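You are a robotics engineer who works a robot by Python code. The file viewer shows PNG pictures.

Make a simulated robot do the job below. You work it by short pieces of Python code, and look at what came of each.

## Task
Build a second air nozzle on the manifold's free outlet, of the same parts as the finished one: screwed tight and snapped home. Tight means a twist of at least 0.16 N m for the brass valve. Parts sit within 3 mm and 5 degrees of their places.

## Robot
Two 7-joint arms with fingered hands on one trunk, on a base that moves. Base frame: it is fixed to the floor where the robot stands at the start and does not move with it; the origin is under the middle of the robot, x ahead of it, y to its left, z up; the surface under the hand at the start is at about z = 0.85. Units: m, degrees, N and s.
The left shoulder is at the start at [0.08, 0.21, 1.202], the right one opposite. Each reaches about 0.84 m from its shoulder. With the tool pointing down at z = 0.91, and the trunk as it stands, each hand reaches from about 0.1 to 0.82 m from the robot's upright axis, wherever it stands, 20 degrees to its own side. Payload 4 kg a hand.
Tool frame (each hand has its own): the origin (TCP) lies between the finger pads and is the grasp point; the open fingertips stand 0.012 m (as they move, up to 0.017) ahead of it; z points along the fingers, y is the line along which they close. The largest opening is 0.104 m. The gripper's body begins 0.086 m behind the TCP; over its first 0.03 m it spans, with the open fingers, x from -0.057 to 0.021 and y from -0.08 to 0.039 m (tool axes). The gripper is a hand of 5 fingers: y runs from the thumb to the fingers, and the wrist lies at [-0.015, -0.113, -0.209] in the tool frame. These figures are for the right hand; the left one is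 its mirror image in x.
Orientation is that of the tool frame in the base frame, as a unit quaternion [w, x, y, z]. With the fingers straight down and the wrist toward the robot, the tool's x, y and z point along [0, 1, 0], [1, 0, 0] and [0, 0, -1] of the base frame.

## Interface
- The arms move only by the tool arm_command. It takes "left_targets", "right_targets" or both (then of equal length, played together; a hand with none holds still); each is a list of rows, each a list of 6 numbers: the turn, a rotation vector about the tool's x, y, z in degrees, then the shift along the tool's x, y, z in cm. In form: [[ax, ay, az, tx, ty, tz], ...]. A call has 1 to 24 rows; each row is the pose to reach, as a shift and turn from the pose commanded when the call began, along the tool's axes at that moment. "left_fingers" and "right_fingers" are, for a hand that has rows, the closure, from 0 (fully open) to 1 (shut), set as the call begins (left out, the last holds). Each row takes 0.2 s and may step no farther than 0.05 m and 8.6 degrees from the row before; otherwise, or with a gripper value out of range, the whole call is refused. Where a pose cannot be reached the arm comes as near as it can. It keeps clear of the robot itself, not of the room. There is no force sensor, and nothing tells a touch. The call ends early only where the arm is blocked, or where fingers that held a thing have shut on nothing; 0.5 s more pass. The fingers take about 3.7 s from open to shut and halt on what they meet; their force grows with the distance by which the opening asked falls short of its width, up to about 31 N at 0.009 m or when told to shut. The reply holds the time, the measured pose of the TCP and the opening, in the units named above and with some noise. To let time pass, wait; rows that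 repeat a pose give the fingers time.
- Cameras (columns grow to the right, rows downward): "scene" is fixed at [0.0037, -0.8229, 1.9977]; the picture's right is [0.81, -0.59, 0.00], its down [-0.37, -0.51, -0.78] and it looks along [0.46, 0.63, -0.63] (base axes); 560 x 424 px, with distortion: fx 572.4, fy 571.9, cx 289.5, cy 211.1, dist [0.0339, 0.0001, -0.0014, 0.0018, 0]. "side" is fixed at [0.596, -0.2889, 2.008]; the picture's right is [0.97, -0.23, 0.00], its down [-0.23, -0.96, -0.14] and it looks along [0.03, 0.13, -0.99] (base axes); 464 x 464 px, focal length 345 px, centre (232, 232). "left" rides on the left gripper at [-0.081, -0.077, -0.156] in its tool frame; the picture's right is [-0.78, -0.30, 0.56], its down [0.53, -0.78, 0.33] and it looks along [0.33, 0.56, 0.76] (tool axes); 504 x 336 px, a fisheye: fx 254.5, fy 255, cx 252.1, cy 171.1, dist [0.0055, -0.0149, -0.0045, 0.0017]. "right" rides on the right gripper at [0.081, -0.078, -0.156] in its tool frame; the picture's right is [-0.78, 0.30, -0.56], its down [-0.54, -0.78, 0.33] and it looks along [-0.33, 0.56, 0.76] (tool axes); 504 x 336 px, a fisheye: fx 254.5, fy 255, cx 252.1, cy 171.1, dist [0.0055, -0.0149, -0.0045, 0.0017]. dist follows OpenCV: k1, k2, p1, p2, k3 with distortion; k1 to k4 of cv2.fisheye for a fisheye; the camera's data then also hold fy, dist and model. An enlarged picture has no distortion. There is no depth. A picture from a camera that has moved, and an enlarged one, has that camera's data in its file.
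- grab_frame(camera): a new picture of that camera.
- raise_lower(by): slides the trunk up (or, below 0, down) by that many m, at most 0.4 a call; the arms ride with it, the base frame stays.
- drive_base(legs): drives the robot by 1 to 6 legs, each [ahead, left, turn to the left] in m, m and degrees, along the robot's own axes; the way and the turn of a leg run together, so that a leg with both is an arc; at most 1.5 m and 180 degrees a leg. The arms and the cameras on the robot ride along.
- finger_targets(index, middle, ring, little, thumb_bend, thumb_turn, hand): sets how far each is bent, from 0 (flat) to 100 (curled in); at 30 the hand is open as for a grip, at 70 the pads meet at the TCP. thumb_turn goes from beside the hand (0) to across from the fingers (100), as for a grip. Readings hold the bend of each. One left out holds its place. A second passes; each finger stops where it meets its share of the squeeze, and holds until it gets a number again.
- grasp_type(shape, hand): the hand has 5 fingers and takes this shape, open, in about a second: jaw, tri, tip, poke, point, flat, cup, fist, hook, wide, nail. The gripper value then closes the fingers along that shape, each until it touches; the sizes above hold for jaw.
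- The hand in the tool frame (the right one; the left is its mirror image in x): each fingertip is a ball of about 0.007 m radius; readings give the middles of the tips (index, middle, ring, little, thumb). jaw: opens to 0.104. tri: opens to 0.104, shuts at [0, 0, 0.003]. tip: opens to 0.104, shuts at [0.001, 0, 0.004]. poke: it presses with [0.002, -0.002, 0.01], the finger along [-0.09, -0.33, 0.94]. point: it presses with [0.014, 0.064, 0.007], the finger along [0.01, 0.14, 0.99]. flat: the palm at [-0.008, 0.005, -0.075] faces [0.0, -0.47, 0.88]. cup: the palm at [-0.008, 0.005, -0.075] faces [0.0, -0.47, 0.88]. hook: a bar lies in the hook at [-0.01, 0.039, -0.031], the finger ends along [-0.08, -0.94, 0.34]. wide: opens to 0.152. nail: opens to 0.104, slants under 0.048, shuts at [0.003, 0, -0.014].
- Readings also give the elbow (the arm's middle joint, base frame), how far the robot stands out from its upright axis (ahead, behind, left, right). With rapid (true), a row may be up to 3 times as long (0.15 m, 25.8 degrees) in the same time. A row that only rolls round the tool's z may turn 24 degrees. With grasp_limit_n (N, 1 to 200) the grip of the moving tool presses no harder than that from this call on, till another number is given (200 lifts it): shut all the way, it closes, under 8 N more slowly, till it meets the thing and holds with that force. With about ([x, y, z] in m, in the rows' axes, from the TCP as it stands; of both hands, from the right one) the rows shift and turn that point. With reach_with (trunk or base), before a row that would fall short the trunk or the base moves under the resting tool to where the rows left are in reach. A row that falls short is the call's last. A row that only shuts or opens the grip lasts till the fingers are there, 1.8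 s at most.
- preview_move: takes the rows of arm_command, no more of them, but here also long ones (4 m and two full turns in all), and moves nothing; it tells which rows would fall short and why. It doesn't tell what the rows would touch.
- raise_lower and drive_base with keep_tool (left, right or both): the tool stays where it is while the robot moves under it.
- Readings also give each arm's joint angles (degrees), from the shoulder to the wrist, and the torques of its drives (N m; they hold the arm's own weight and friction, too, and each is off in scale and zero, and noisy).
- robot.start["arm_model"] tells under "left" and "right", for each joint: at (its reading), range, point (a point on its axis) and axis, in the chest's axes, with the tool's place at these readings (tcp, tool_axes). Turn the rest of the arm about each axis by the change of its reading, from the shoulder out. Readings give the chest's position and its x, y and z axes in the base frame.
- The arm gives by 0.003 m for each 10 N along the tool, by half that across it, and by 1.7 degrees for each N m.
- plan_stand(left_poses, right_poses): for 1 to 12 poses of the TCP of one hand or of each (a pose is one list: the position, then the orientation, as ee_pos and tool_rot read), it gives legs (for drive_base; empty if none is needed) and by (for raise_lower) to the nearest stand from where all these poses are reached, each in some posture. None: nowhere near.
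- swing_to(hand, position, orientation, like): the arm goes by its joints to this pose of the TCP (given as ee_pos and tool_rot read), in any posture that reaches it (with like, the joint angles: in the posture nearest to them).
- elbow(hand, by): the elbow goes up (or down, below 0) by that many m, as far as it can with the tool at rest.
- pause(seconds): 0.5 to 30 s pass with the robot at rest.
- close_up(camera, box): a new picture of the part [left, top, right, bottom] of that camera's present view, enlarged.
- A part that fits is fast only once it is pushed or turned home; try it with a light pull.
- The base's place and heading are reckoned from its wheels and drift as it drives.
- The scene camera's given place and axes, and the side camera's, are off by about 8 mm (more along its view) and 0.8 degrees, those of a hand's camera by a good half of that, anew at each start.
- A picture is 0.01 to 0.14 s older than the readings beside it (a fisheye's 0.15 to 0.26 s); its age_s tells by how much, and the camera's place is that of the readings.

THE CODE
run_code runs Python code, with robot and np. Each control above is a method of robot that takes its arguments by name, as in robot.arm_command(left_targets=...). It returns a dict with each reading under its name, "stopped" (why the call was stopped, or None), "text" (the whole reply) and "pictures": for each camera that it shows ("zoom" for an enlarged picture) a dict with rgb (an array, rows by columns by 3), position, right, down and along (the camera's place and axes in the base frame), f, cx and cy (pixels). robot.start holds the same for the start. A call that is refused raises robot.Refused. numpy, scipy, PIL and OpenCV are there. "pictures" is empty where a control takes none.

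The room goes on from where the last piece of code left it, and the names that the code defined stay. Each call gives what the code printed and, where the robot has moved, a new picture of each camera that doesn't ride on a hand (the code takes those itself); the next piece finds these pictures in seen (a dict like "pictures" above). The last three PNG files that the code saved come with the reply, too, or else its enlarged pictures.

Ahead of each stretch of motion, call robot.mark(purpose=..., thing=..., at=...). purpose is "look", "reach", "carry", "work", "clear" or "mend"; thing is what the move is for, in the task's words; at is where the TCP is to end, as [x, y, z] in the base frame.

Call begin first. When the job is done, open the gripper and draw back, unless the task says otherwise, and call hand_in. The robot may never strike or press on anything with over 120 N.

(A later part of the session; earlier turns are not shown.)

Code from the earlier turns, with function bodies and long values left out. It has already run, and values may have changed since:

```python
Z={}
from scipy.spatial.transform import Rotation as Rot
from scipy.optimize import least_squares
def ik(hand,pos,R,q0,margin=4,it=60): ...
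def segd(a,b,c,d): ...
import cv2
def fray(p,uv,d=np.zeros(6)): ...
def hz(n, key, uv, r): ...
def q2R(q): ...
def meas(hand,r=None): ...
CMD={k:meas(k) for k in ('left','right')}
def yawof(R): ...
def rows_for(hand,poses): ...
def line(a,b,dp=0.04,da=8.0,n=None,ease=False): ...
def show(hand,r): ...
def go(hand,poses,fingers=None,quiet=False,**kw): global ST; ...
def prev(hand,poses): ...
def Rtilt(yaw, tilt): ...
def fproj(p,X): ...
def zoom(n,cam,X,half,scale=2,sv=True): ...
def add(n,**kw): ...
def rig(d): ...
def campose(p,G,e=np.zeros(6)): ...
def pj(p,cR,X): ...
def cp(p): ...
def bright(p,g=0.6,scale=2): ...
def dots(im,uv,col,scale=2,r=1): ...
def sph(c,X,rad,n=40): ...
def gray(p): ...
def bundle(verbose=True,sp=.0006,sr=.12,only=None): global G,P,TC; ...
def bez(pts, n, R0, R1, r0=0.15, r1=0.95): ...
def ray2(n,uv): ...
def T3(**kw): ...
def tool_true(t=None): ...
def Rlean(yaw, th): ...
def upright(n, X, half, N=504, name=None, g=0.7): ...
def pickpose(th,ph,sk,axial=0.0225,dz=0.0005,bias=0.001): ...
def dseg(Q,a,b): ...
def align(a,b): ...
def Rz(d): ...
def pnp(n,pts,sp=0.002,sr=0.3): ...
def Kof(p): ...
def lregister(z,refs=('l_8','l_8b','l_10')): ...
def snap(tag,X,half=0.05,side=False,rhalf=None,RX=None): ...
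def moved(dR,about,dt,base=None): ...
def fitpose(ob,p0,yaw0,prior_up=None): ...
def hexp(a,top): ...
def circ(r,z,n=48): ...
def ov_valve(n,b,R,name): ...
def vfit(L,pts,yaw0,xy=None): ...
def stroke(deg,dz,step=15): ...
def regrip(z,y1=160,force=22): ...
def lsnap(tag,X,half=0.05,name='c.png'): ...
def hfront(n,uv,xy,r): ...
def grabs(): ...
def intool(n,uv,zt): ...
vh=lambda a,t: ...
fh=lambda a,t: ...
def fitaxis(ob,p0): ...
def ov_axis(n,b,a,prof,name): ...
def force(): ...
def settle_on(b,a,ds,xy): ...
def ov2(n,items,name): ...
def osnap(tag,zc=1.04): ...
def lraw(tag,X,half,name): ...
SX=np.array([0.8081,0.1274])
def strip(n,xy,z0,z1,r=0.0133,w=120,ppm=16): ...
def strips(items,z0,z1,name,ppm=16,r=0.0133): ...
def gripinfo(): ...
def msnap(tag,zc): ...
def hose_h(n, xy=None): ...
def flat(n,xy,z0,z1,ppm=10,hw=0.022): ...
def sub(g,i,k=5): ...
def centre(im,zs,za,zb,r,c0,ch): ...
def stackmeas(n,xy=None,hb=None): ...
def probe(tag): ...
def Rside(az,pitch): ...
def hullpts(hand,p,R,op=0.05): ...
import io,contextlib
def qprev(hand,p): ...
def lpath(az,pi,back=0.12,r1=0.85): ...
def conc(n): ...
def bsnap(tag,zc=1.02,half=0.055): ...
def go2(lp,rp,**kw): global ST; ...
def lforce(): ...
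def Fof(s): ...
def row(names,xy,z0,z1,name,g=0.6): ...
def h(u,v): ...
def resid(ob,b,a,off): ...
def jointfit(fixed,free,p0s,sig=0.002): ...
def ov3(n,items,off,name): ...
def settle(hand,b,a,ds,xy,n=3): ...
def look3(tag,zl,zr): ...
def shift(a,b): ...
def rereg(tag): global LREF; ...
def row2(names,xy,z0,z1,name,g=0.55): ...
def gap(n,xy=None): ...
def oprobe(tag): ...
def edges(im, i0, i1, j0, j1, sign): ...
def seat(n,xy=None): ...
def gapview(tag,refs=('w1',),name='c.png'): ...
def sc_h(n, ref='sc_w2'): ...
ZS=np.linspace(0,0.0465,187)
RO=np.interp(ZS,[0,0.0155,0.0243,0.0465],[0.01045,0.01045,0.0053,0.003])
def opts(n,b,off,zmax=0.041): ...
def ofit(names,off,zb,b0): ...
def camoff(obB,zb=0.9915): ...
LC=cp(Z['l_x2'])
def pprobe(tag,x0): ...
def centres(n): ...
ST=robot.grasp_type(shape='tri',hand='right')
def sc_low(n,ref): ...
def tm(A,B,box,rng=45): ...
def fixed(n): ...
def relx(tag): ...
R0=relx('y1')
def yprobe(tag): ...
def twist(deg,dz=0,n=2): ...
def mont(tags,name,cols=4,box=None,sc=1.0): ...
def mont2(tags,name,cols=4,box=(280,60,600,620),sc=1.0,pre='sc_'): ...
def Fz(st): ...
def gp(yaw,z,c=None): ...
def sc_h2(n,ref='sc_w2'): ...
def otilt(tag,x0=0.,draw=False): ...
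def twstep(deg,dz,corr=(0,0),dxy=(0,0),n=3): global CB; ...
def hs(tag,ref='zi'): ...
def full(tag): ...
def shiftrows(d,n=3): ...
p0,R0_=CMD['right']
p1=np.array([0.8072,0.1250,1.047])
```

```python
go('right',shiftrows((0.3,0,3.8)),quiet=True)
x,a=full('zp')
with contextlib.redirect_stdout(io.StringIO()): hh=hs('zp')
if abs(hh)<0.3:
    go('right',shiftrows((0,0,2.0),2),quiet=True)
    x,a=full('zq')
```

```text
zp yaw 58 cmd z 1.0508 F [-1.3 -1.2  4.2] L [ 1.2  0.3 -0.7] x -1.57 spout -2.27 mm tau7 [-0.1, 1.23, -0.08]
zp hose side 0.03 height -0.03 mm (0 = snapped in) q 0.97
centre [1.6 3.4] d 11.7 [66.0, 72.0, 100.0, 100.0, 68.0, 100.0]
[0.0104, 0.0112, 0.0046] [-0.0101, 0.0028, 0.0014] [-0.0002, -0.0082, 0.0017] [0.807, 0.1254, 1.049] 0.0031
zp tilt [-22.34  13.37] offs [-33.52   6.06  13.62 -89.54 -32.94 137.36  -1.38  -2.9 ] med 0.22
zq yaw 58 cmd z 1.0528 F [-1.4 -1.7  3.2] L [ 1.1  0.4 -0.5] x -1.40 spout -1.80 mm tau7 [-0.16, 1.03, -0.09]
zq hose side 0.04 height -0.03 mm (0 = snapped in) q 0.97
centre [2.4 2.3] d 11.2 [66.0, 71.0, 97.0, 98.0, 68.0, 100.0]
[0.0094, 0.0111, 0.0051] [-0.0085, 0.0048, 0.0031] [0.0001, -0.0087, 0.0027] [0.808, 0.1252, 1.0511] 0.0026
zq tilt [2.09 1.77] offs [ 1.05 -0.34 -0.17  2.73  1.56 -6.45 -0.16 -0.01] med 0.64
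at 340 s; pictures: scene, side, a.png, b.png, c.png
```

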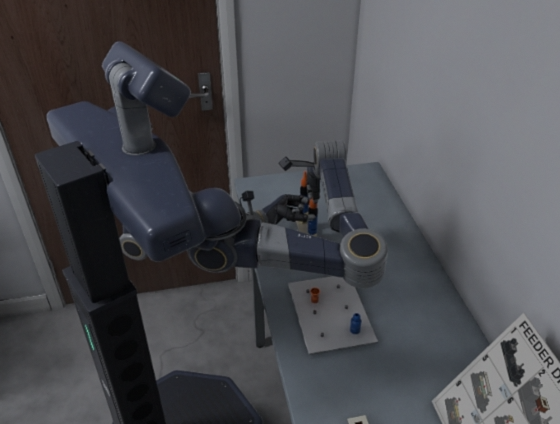

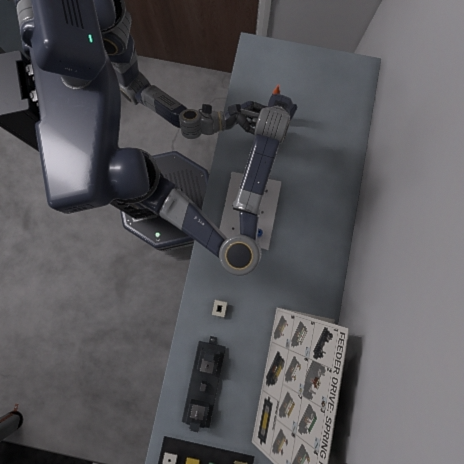

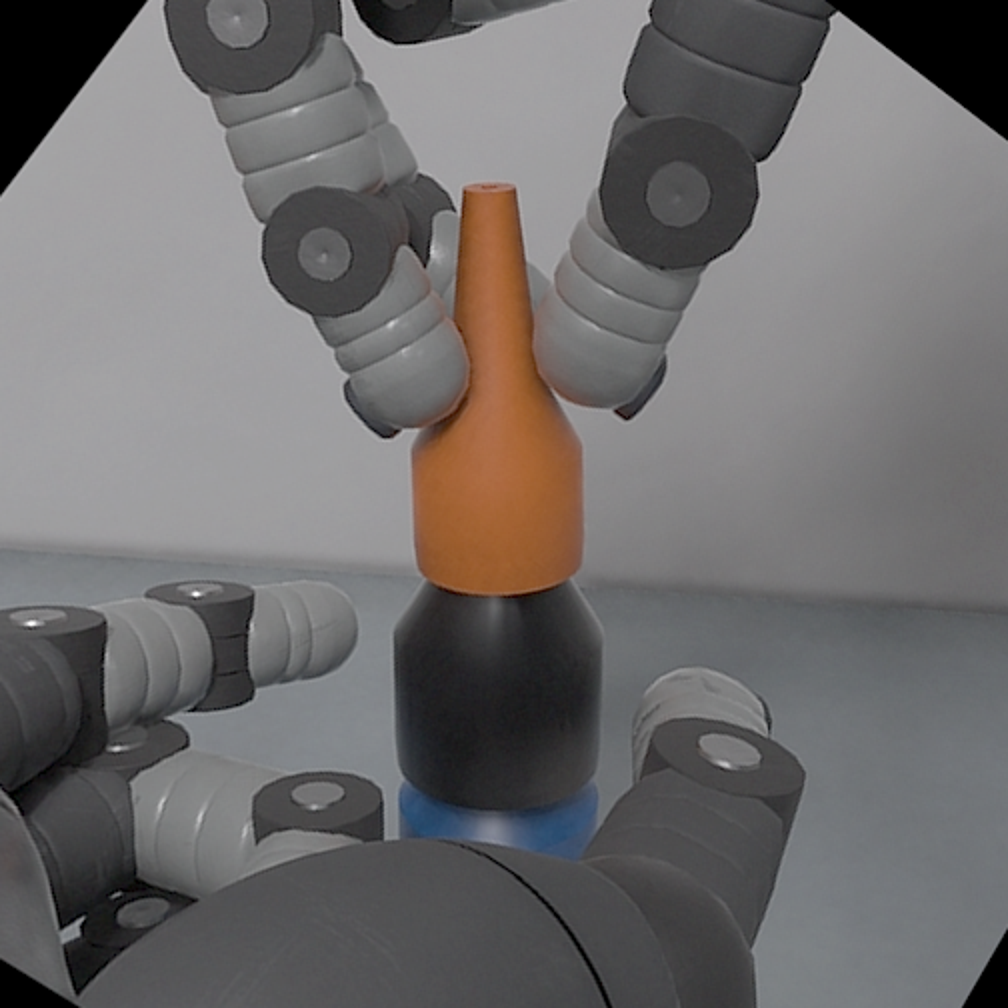

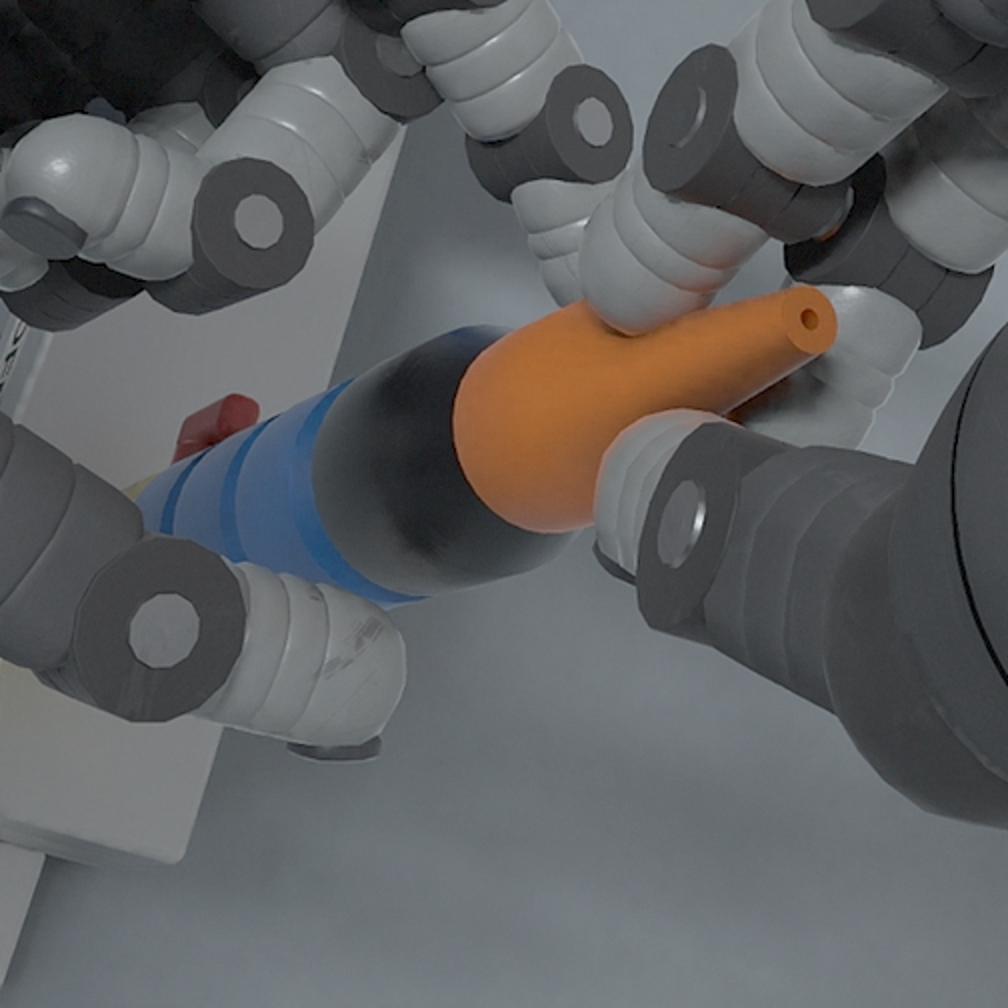

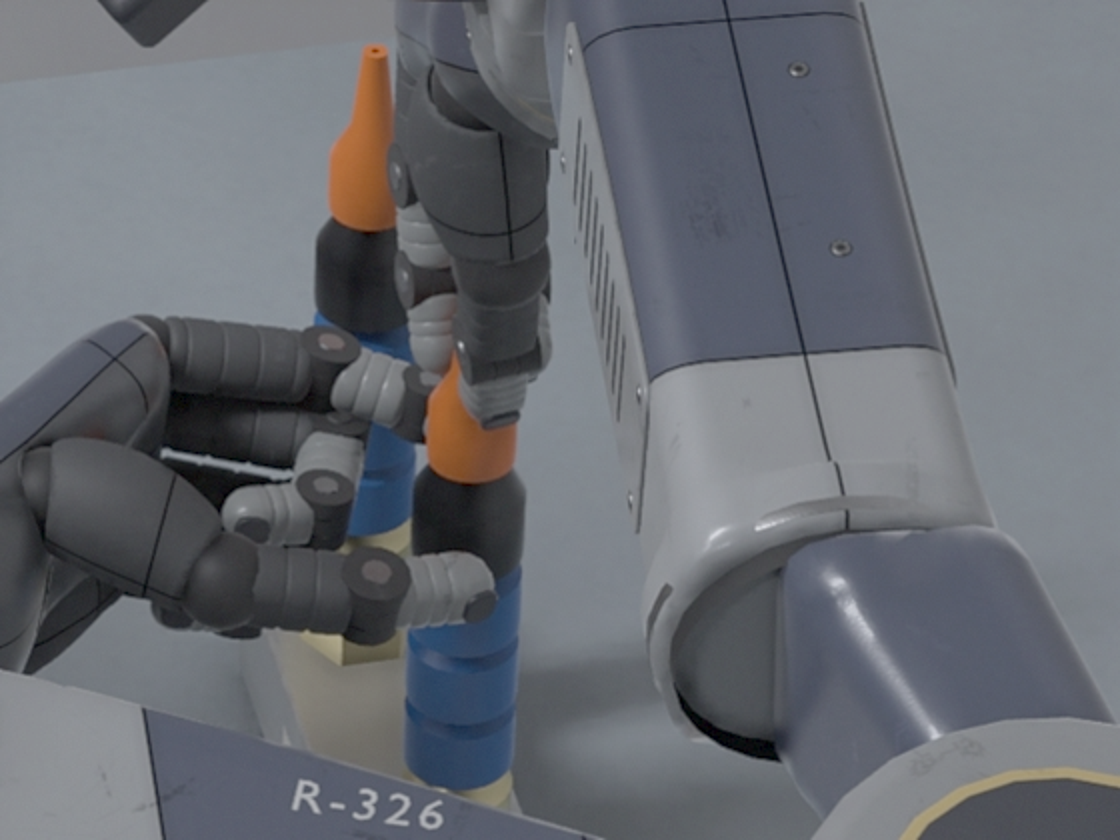

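```python
from scipy.ndimage import map_coordinates as mc
def edgefit(tag,x0,tilt0=None,show=False):
    p=dict(Z['l_'+tag]);p['pose']=LC;c,R=LC;I=np.asarray(p['rgb']).astype(float);lin=(I/255)**2.2
    G=cv2.GaussianBlur(I[...,2],(0,0),0.8);Rr=cv2.GaussianBlur(I[...,0],(0,0),0.8)
    def P(X):
        q=(X-c)@R;return np.c_[p['f']*q[:,0]/q[:,2]+p['cx'],p['f']*q[:,1]/q[:,2]+p['cy']]
    def model(x):
        b=np.r_[SX,0.9915]+x[:3]/1000;ab=np.r_[np.radians(x[3:5]),1];ab/=np.linalg.norm(ab);a=np.r_[np.radians(x[5:7]),1];a/=np.linalg.norm(a)
        o=b+ab*0.035+a*(-0.0052+x[7]/1000);out=[]
        def frame(b,a):
            f=c-b;f=f-a*(f@a);f/=np.linalg.norm(f);return f,np.cross(a,f)
        def sil(b,a,zs,rf,sides,ch):
            f,s=frame(b,a);r=rf(zs);dr=(rf(zs+2e-4)-rf(zs-2e-4))/4e-4;D=(c-b)@f;H=(c-b)@a
            cs=np.clip((r+dr*(H-zs))/D,-1,1);sn=np.sqrt(1-cs**2)
            for sd in sides:
                u=cs[:,None]*f+sd*sn[:,None]*s;X=b+zs[:,None]*a+r[:,None]*u;N=u-dr[:,None]*a;out.append((X,N,ch))
        def arc(b,a,z,r,angs,up,ch):
            f,s=frame(b,a);t=np.radians(angs);u=np.cos(t)[:,None]*f+np.sin(t)[:,None]*s;out.append((b+z*a+r*u,np.tile(a*up,(len(t),1)),ch))
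        ro=lambda z:np.interp(z,ZS,RO);rb=lambda z:np.interp(z,[0,0.0192,0.0287],[0.0133,0.0133,0.0074])
        sil(o,a,np.linspace(.026,.045,14),ro,(-1,1),(G,1));sil(o,a,np.linspace(.0165,.022,6),ro,(-1,1),(G,1))
        arc(o,a,0.0465,0.003,np.linspace(140,220,7),1,(G,1));arc(o,a,0,0.0104,np.linspace(-25,30,14),-1,(Rr,-1))
        sil(b,ab,np.linspace(.003,.017,10),rb,(-1,),(G,1));sil(b,ab,np.linspace(.0205,.026,10),rb,(-1,1),(G,1));arc(b,ab,0,0.0133,np.linspace(-50,15,16),-1,(G,1))
        return out
    x=np.r_[2,0,0,0,0,(0,0) if tilt0 is None else tilt0,x0].astype(float)
    # coarse start from the black's bottom edge and left side
    best=None
    for dy in np.arange(-3,3.1,.5):
        for dz in np.arange(-4,4.1,.5):
            xx=x.copy();xx[1]=dy;xx[2]=dz;sc=0
            for X,N,(im,sg) in model(xx)[-4:]:
                u=P(X+N*4e-4);v=P(X-N*4e-4);sc+=(sg*(np.minimum(mc(im,u.T[::-1],order=1),60)-np.minimum(mc(im,v.T[::-1],order=1),60))).sum()
            if best is None or sc>best[0]:best=(sc,xx)
    x=best[1]
    for W in (6,3,2.5):
        T=[];Nn=[]
        for X,N,(im,sg) in model(x):
            u=P(X);n=P(X+N*1e-3)-u;n/=np.linalg.norm(n,axis=1)[:,None];ts=np.arange(-W,W+.01,.1)
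            pr=np.array([mc(im,(u+n*t).T[::-1],order=3,prefilter=False) for t in ts]);g=sg*np.gradient(pr,axis=0);T.append(u+n*ts[g.argmax(0)][:,None]);Nn.append(n)
        T=np.vstack(T);Nn=np.vstack(Nn)
        def res(x):
            U=P(np.vstack([m[0] for m in model(x)]));r=((U-T)*Nn).sum(1)/0.4
            return np.r_[r,x[3:5]/0.5,(x[5]-(0 if tilt0 is None else tilt0[0]))/np.array([0.7]*6)]
        s=least_squares(res,x,loss='cauchy');x=s.x
    print(tag,'x %.2f'%x[7],'tilt',x[5:7].round(1),'black',x[:3].round(1),x[3:5].round(1),'med %.2f'%np.median(abs(s.fun)));return x
TL={'y1':(0,-1.1),'y3':(.3,-.7),'y4':(1,.3),'z0':(.8,.2),'z1':(1.5,0),'z2':(2.3,.9),'z3':(2.6,.9),'z4':(1.8,2),'z5':(0,-.2),'za':(-.2,.7),'zf':(-.6,.9),'zg':(-1.3,.2),'zh':(-.25,-.15),'zi':(-.8,-.4),'zk':(-1.2,-.4),'zl':(-.8,3.3),'zm':(-.8,3.3),'zn':(-.8,3.3),'zo':(-.8,3.3),'zq':(1,1.5)}
for t,tl in TL.items():
    r=relx(t);edgefit(t,max(-1.3,-1.1+(r[0]-R0[0])/3.55),tl)
```

```text
y1 x 0.12 tilt [-0. -1.] black [ 1.7 -0.9 -2.9] [-0.2 -0.8] med 0.51
y3 x 0.21 tilt [ 0.3 -0.7] black [ 4.6 -1.  -1.5] [-4.4  0.4] med 0.51
y4 x 0.92 tilt [1.  0.3] black [ 4.3 -1.1 -1.5] [-4.4  0.2] med 0.53
z0 x 0.97 tilt [0.8 0.3] black [ 4.3 -1.1 -1.5] [-4.4  0.2] med 0.52
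z1 x 0.92 tilt [ 1.5 -0.3] black [ 1.6 -0.4 -2.7] [ 0.  -0.7] med 0.42
z2 x 0.44 tilt [2.3 0.7] black [ 1.8 -0.4 -2.6] [-0.1 -0.5] med 0.48
z3 x 0.09 tilt [2.6 0.7] black [ 1.9 -0.4 -2.3] [-0.1 -0.5] med 0.51
z4 x -0.44 tilt [1.8 2. ] black [ 4.7 -0.5 -2. ] [-3.9  0.5] med 0.58
z5 x -0.83 tilt [-0.1 -0.2] black [ 4.7 -0.6 -1.9] [-2.3 -0.1] med 0.80
za x 0.53 tilt [-0.2  0.6] black [ 6.1 -1.4 -2.8] [-7.2  0.9] med 0.74
zf x 3.24 tilt [-0.7  0.9] black [ 5.9 -0.8 -3.1] [-7.9  0.6] med 0.58
zg x 2.81 tilt [-1.3  0.2] black [ 6.1 -0.9 -3.1] [-7.6  1. ] med 0.53
zh x 1.77 tilt [-0.3 -0.2] black [ 5.3 -0.7 -2.6] [-5.   0.6] med 0.75
zi x 0.99 tilt [-0.8 -0.4] black [ 4.9 -0.8 -2.5] [-5.3  0.6] med 0.73
zk x 0.67 tilt [-1.2 -0.8] black [ 5.8 -0.7 -2.6] [-7.2  1. ] med 0.51
zl x -0.28 tilt [-0.8  4.1] black [ 2.5  0.5 -2.2] [-0.1 -0.9] med 0.53
zm x -0.45 tilt [-0.8  3.6] black [ 3.   0.2 -2.4] [-0.3 -0.8] med 0.54
zn x -0.58 tilt [-0.8  3.4] black [ 3.9  0.1 -3.1] [-0.1 -0.5] med 0.54
zo x -0.34 tilt [-0.8  3.6] black [ 1.1  0.1 -2.6] [-0.1 -0.6] med 0.43
zq x 0.18 tilt [1.  1.1] black [ 5.1 -0.9 -2.5] [-5.8  0.4] med 0.66
at 340 s; pictures: none, as the robot has not moved
```

```python
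GC=np.array([0.8080,0.1272])
robot.mark(purpose="mend",thing="orange nozzle tip",at=[float(v) for v in gp(58,1.0345)[0]])
pl,Rl=CMD['left'];pl=pl+[0,0.0003,0]
RP=[gp(58,z) for z in (1.0528,1.0525,1.051,1.048,1.043,1.038,1.0348,1.0345)]
with contextlib.redirect_stdout(io.StringIO()): go2([(pl,Rl)]*len(RP),RP,left_fingers=1.0,right_fingers=0.76,grasp_limit_n=14)
x,a=full('zr')
go('right',[gp(58,1.0338)],fingers=1.0,quiet=True,grasp_limit_n=14)
x,a=full('zs')
```

```text
zr yaw 58 cmd z 1.0345 F [-1.7 -1.4  2.7] L [ 0.3  0.5 -0.3] x -1.53 spout -1.84 mm tau7 [-0.07, 1.0, -0.09]
zr hose side -0.03 height -0.02 mm (0 = snapped in) q 0.98
centre [-0.6  1. ] d 20.6 [60.0, 60.0, 95.0, 96.0, 60.0, 100.0]
[0.0091, 0.0192, 0.0041] [-0.0078, 0.0203, 0.004] [0.0002, -0.0196, 0.0031] [0.8086, 0.1261, 1.033] 0.0251
zr tilt [0.18 1.22] offs [ 1.91  1.01 -0.31  0.85  1.61 -0.33 -0.14 -0.07] med 0.35
zs yaw 58 cmd z 1.0338 F [-2.3 -3.   4.7] L [ 1.   1.3 -1. ] x -1.47 spout -1.74 mm tau7 [-0.15, 0.88, -0.12]
zs hose side -0.02 height -0.09 mm (0 = snapped in) q 0.98
centre [1.1 1.5] d 15.7 [64.0, 66.0, 100.0, 100.0, 64.0, 100.0]
[0.0095, 0.0148, 0.004] [-0.0091, 0.0134, 0.0032] [0.0, -0.0141, 0.0029] [0.8066, 0.1256, 1.0332] 0.0147
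zs tilt [0.28 1.19] offs [ 1.69  0.78 -0.26  0.32  2.11  0.08 -0.17 -0.05] med 0.33
at 344 s; pictures: scene, side, a.png, b.png, c.png
```

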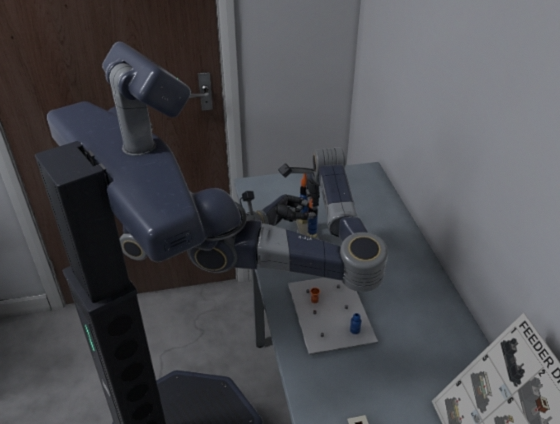

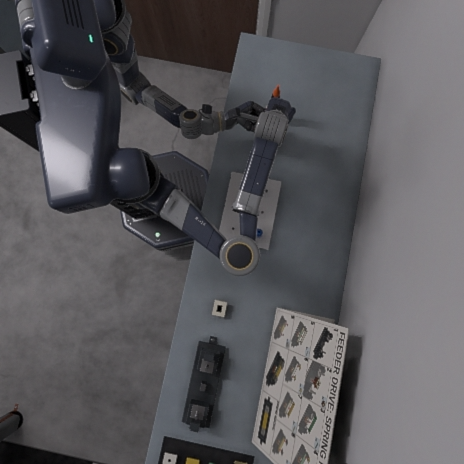

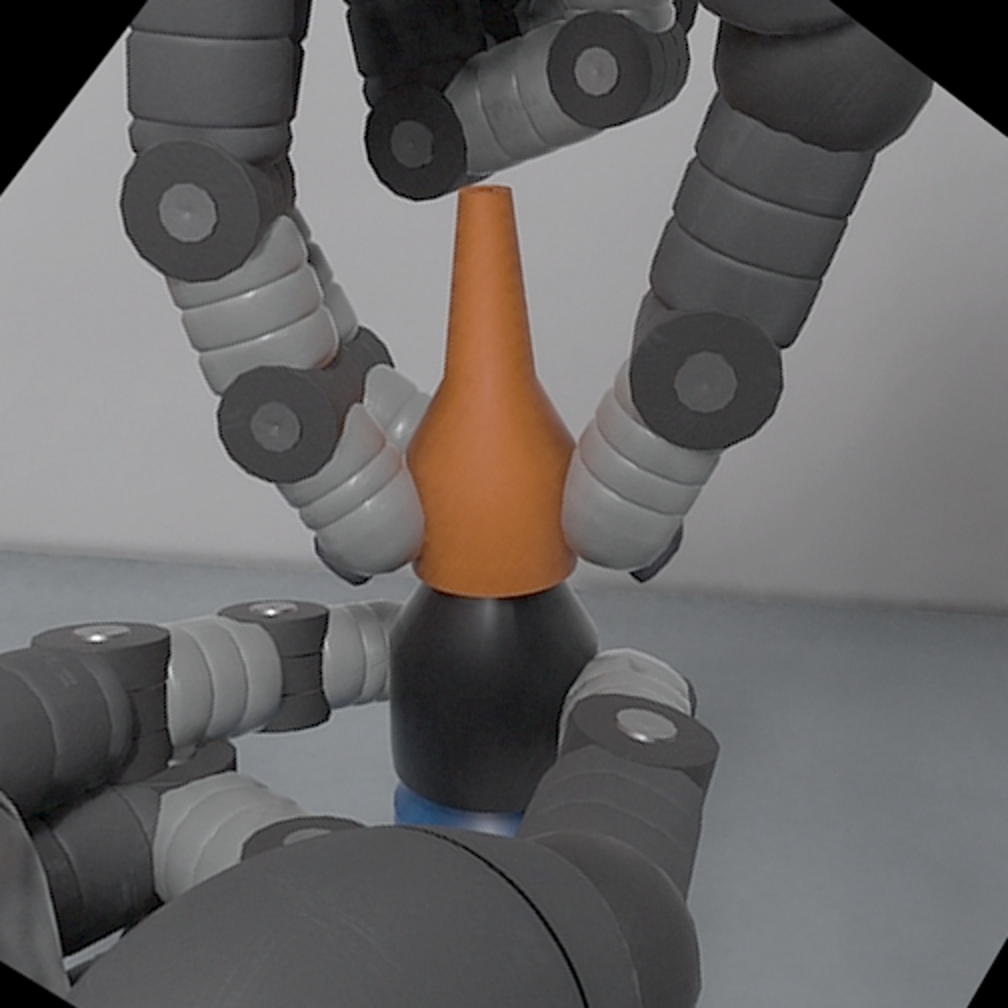

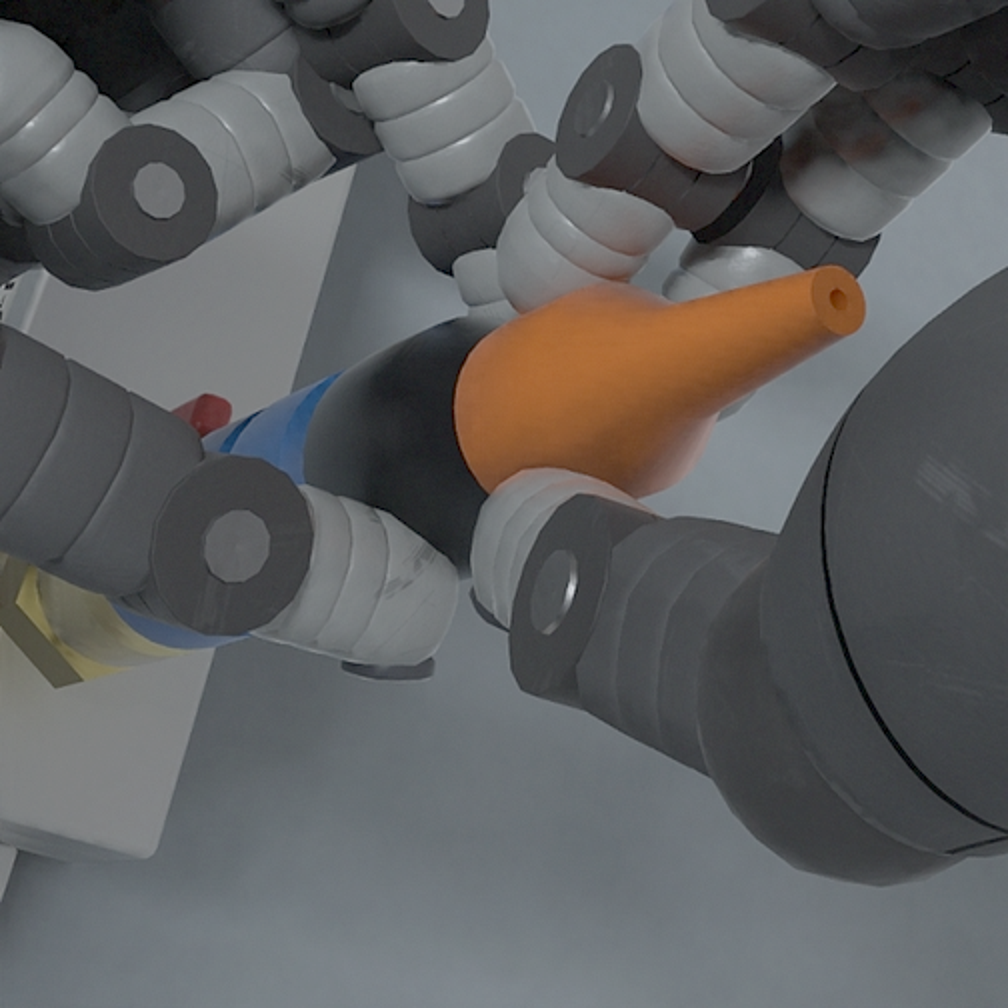

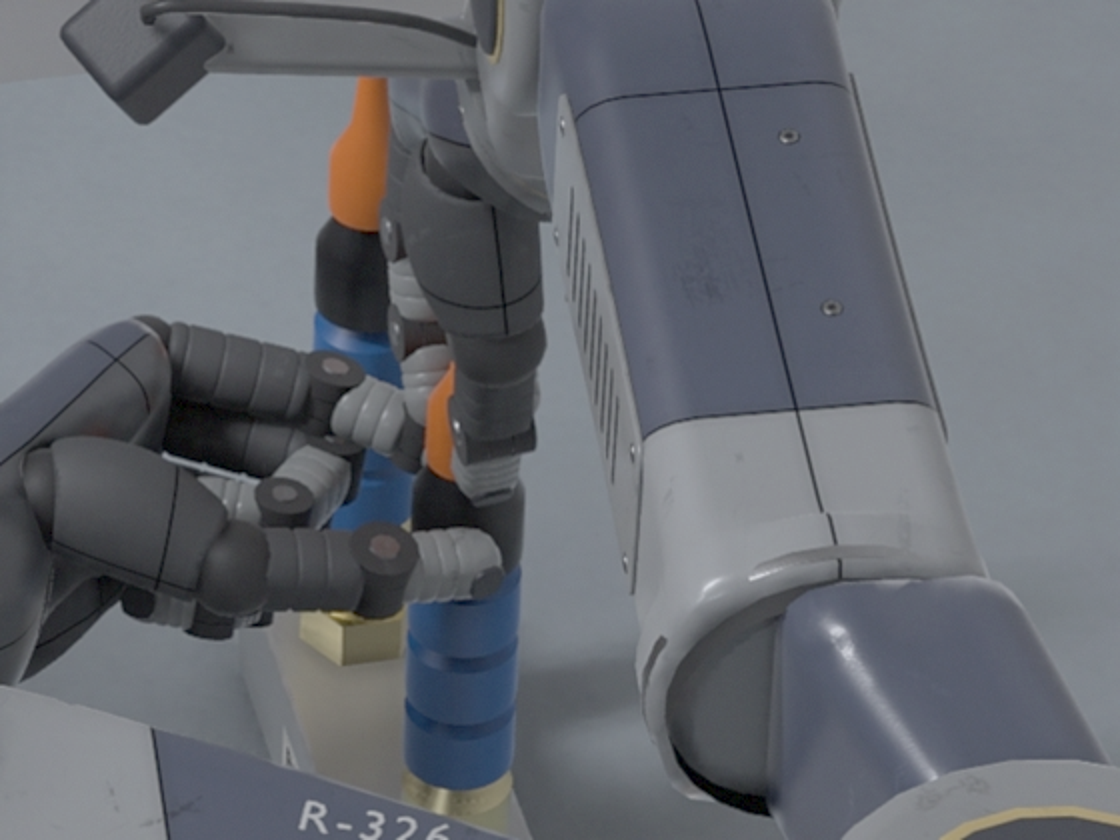

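```python
GC=np.array([0.8081,0.1276])
robot.mark(purpose="mend",thing="orange nozzle tip",at=[float(v) for v in gp(108,1.046)[0]])
ys=[58,59,62,67,73,80,87,94,100,105,108,108]
zs=[1.0345,1.0355,1.0365,1.0374,1.0383,1.0393,1.0404,1.0416,1.043,1.0448,1.046,1.046]
ld=[2,3.5,4.3,4.5,4.5,4.5,4.5,4.5,4.5,4.5,3.5,2.0]
with contextlib.redirect_stdout(io.StringIO()): go2([(pl-[0,0,d/1000],Rl) for d in ld],[gp(y,z) for y,z in zip(ys,zs)])
force();lforce();look3('zt',1.028,1.02);sc_h2('sc_zt');gripinfo()
try: hs('zt')
except Exception: print('hs fails')
a=otilt('zt',10)
```

```text
force by hand [-2.5 -1.5  6. ]
force by left [-0.6  1.9 -3.6]
sc_zt hose [0.29 0.12] 0.89
centre [0.7 1. ] d 14.9 [65.0, 66.0, 100.0, 100.0, 65.0, 100.0]
zt hose side 0.18 height 2.89 mm (0 = snapped in) q 0.53
zt tilt [-0.31  3.15] offs [ 5.04 -3.9   0.67 -2.44  0.58  0.45  0.15 -0.01] med 0.48
at 347 s; pictures: scene, side, a.png, b.png, c.png
```

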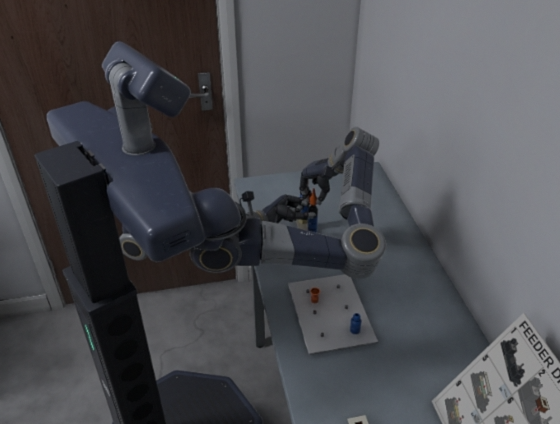

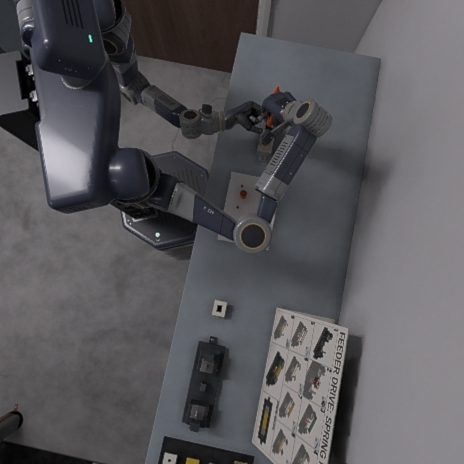

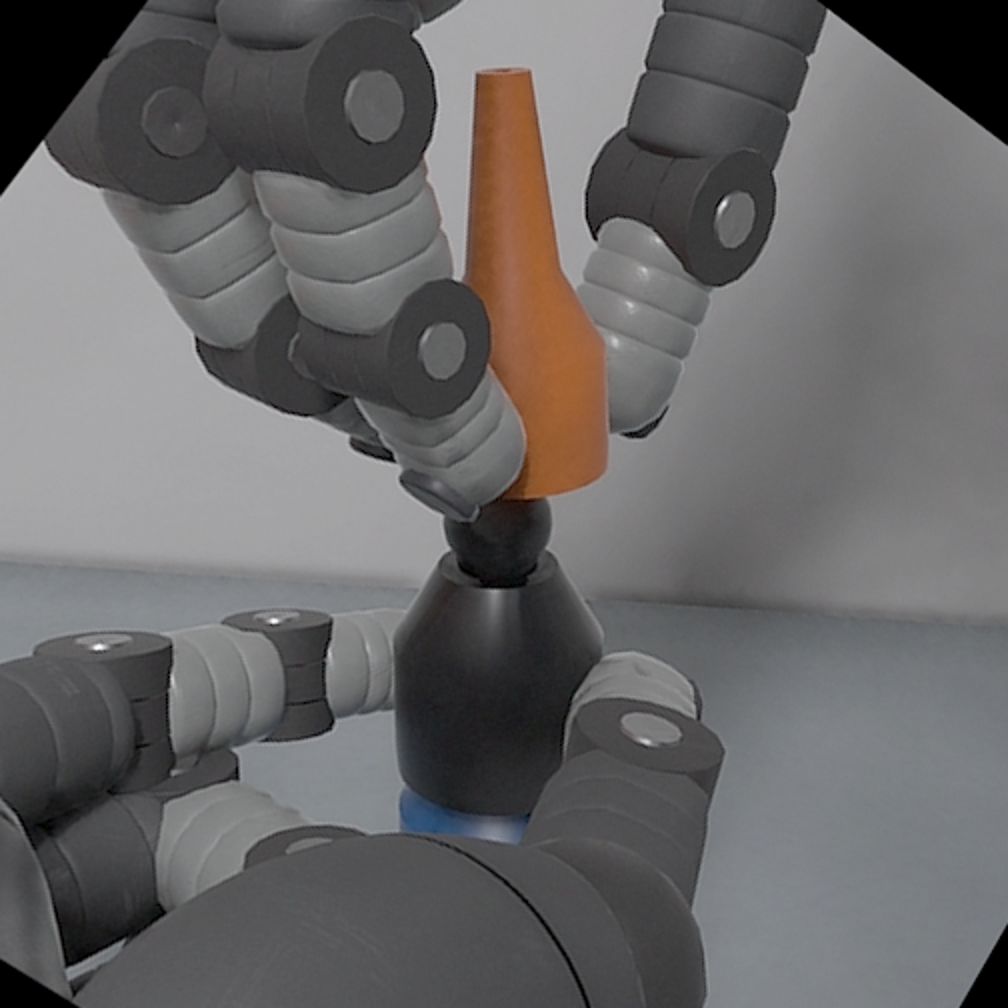

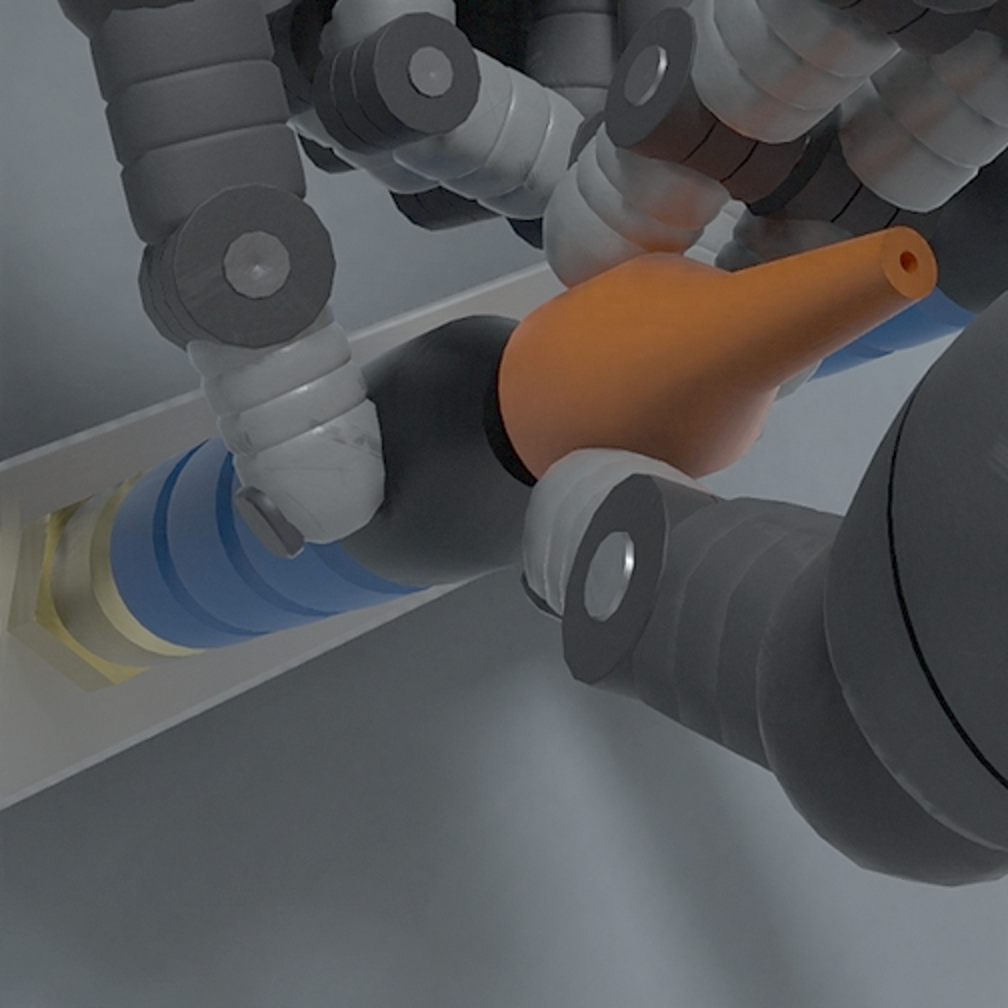

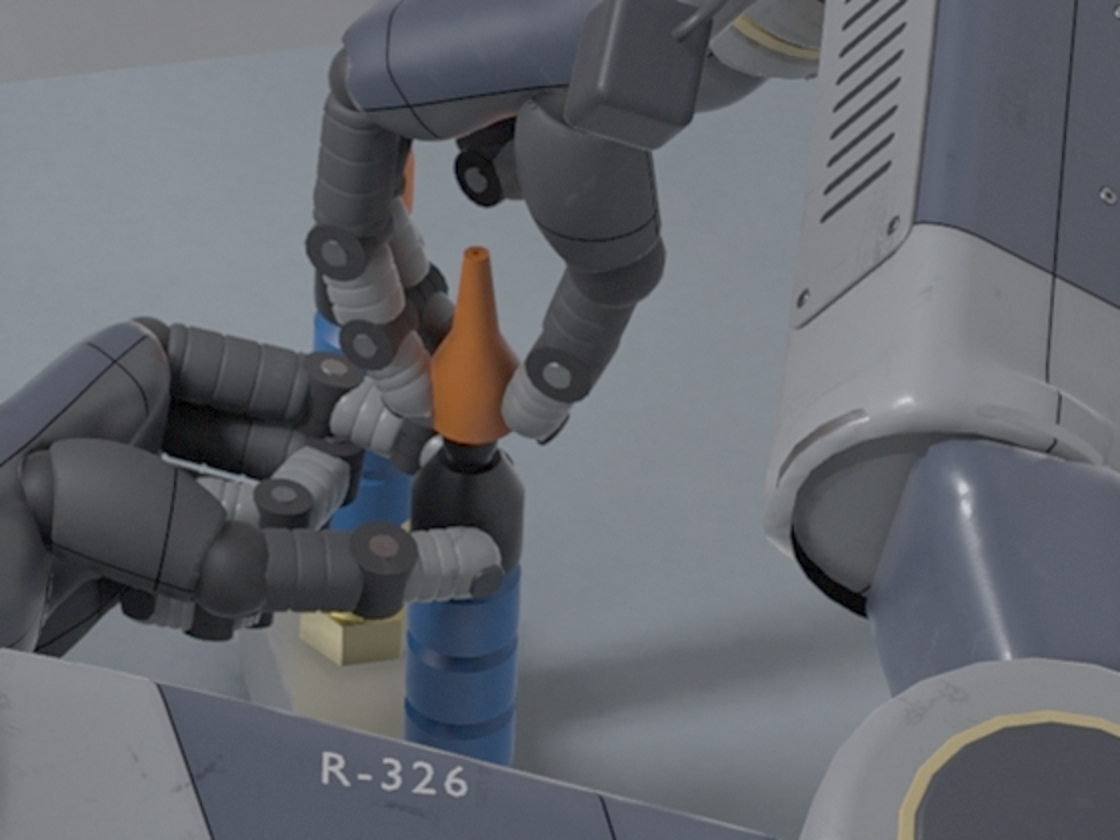

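```python
def hs(tag,ref='zi'):
    a=np.asarray(Z['sc_'+ref]['rgb']).astype('float32');b=np.asarray(Z['sc_'+tag]['rgb']).astype('float32')
    f=lambda a:cv2.resize((a[...,2]-a[...,0])[316:358,190:270],None,fx=5,fy=5,interpolation=cv2.INTER_CUBIC)[...,None]
    s,q=shift(f(a),f(b));print(tag,'hose side %.2f height %.2f mm (0 = snapped in) q %.2f'%(s[0]*2/2.25,-s[1]*2/1.86,q));return -s[1]*2/1.86
for t in ('z1','z2','za','zb','zc','zd','ze','zg','zh','zk','zs','zt'):
    try: hs(t)
    except Exception: print(t,'fail')
print(ST['right_ee_pos'],CMD['right'][0],ST['left_ee_pos'],CMD['left'][0],ST['chest position'])
for t in ('za','zb','zc','zd','ze','zf','zh','zk','zs','zt'):
    print(t,((Z['r_'+t]['tool'][0]-Z['r_'+t]['rcmd'][0])*1000).round(1),Z['l_'+t]['tool'][0])
```

```text
z1 hose side -0.04 height -1.08 mm (0 = snapped in) q 0.99
z2 hose side 0.11 height -0.00 mm (0 = snapped in) q 1.00
za hose side 0.06 height -0.02 mm (0 = snapped in) q 0.99
zb hose side 0.10 height -0.21 mm (0 = snapped in) q 0.99
zc hose side 0.21 height 1.44 mm (0 = snapped in) q 0.97
zd hose side 0.07 height -0.11 mm (0 = snapped in) q 0.99
ze hose side 0.56 height -0.82 mm (0 = snapped in) q 0.99
zg hose side 0.38 height -1.01 mm (0 = snapped in) q 0.99
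zh hose side 0.02 height -0.01 mm (0 = snapped in) q 1.00
zk hose side 0.05 height 0.13 mm (0 = snapped in) q 0.98
zs hose side 0.03 height -0.16 mm (0 = snapped in) q 0.99
zt hose side -0.07 height -0.03 mm (0 = snapped in) q 0.98
[0.809, 0.1241, 1.0455] [0.8083 0.1263 1.046 ] [0.807, 0.1327, 1.0023] [0.8072 0.1312 1.0015] [0.3451, 0.1859, 1.2029]
za [ 0.6  1.1 -2.1] [0.806  0.131  1.0035]
zb [ 0.  -1.7 -1.6] [0.8061 0.1305 1.0035]
zc [ 1.  -1.4 -2.1] [0.8059 0.1306 1.0038]
zd [-0.5  1.6  2.3] [0.8056 0.1312 1.0035]
ze [-0.4 -0.6 -1.8] [0.8061 0.1313 1.0031]
zf [ 0.3 -0.1 -0.1] [0.8061 0.1318 1.0036]
zh [-0.8  0.   1.3] [0.8061 0.132  1.0039]
zk [-0.3 -0.5 -0.8] [0.8064 0.1317 1.004 ]
zs [-0.5 -0.6 -0.6] [0.8065 0.1314 1.0029]
zt [ 0.7 -2.2 -0.5] [0.807  0.1327 1.0023]
at 347 s; pictures: none, as the robot has not moved
```

```python
robot.mark(purpose="work",thing="orange nozzle tip",at=[float(v) for v in gp(108,1.0355)[0]])
rv=np.radians([2.5,-1.2,0]);cb=np.r_[GC,1.040]
RP=[moved(Rot.from_rotvec(rv*k).as_matrix(),cb,np.array([0.0010*k,0.0014*k,-d/1000])) for k,d in ((.5,.5),(1,1.5),(1,3.5),(1,5.5),(1,7.5),(1,9),(1,10),(1,10))]
go('right',RP,quiet=True)
x,a=full('zu')
```

```text
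zu yaw 108 cmd z 1.0359 F [-1.2 -2.2  0.2] L [-0.1  1.8 -3.7] x 6.08 spout -2.10 mm tau7 [-0.18, 0.43, -0.2]
zu hose side -0.05 height -0.07 mm (0 = snapped in) q 0.98
centre [0.4 1.5] d 14.7 [65.0, 66.0, 100.0, 100.0, 65.0, 100.0]
[0.0084, 0.0137, 0.0037] [-0.0088, 0.0129, 0.0044] [-0.0013, -0.0131, 0.002] [0.8092, 0.1263, 1.0369] 0.0134
zu tilt [1.14 2.75] offs [-6.92  1.88 -0.38 -0.68  3.6  -3.19 -0.4   0.01] med 0.47
at 348 s; pictures: scene, side, a.png, b.png, c.png
```

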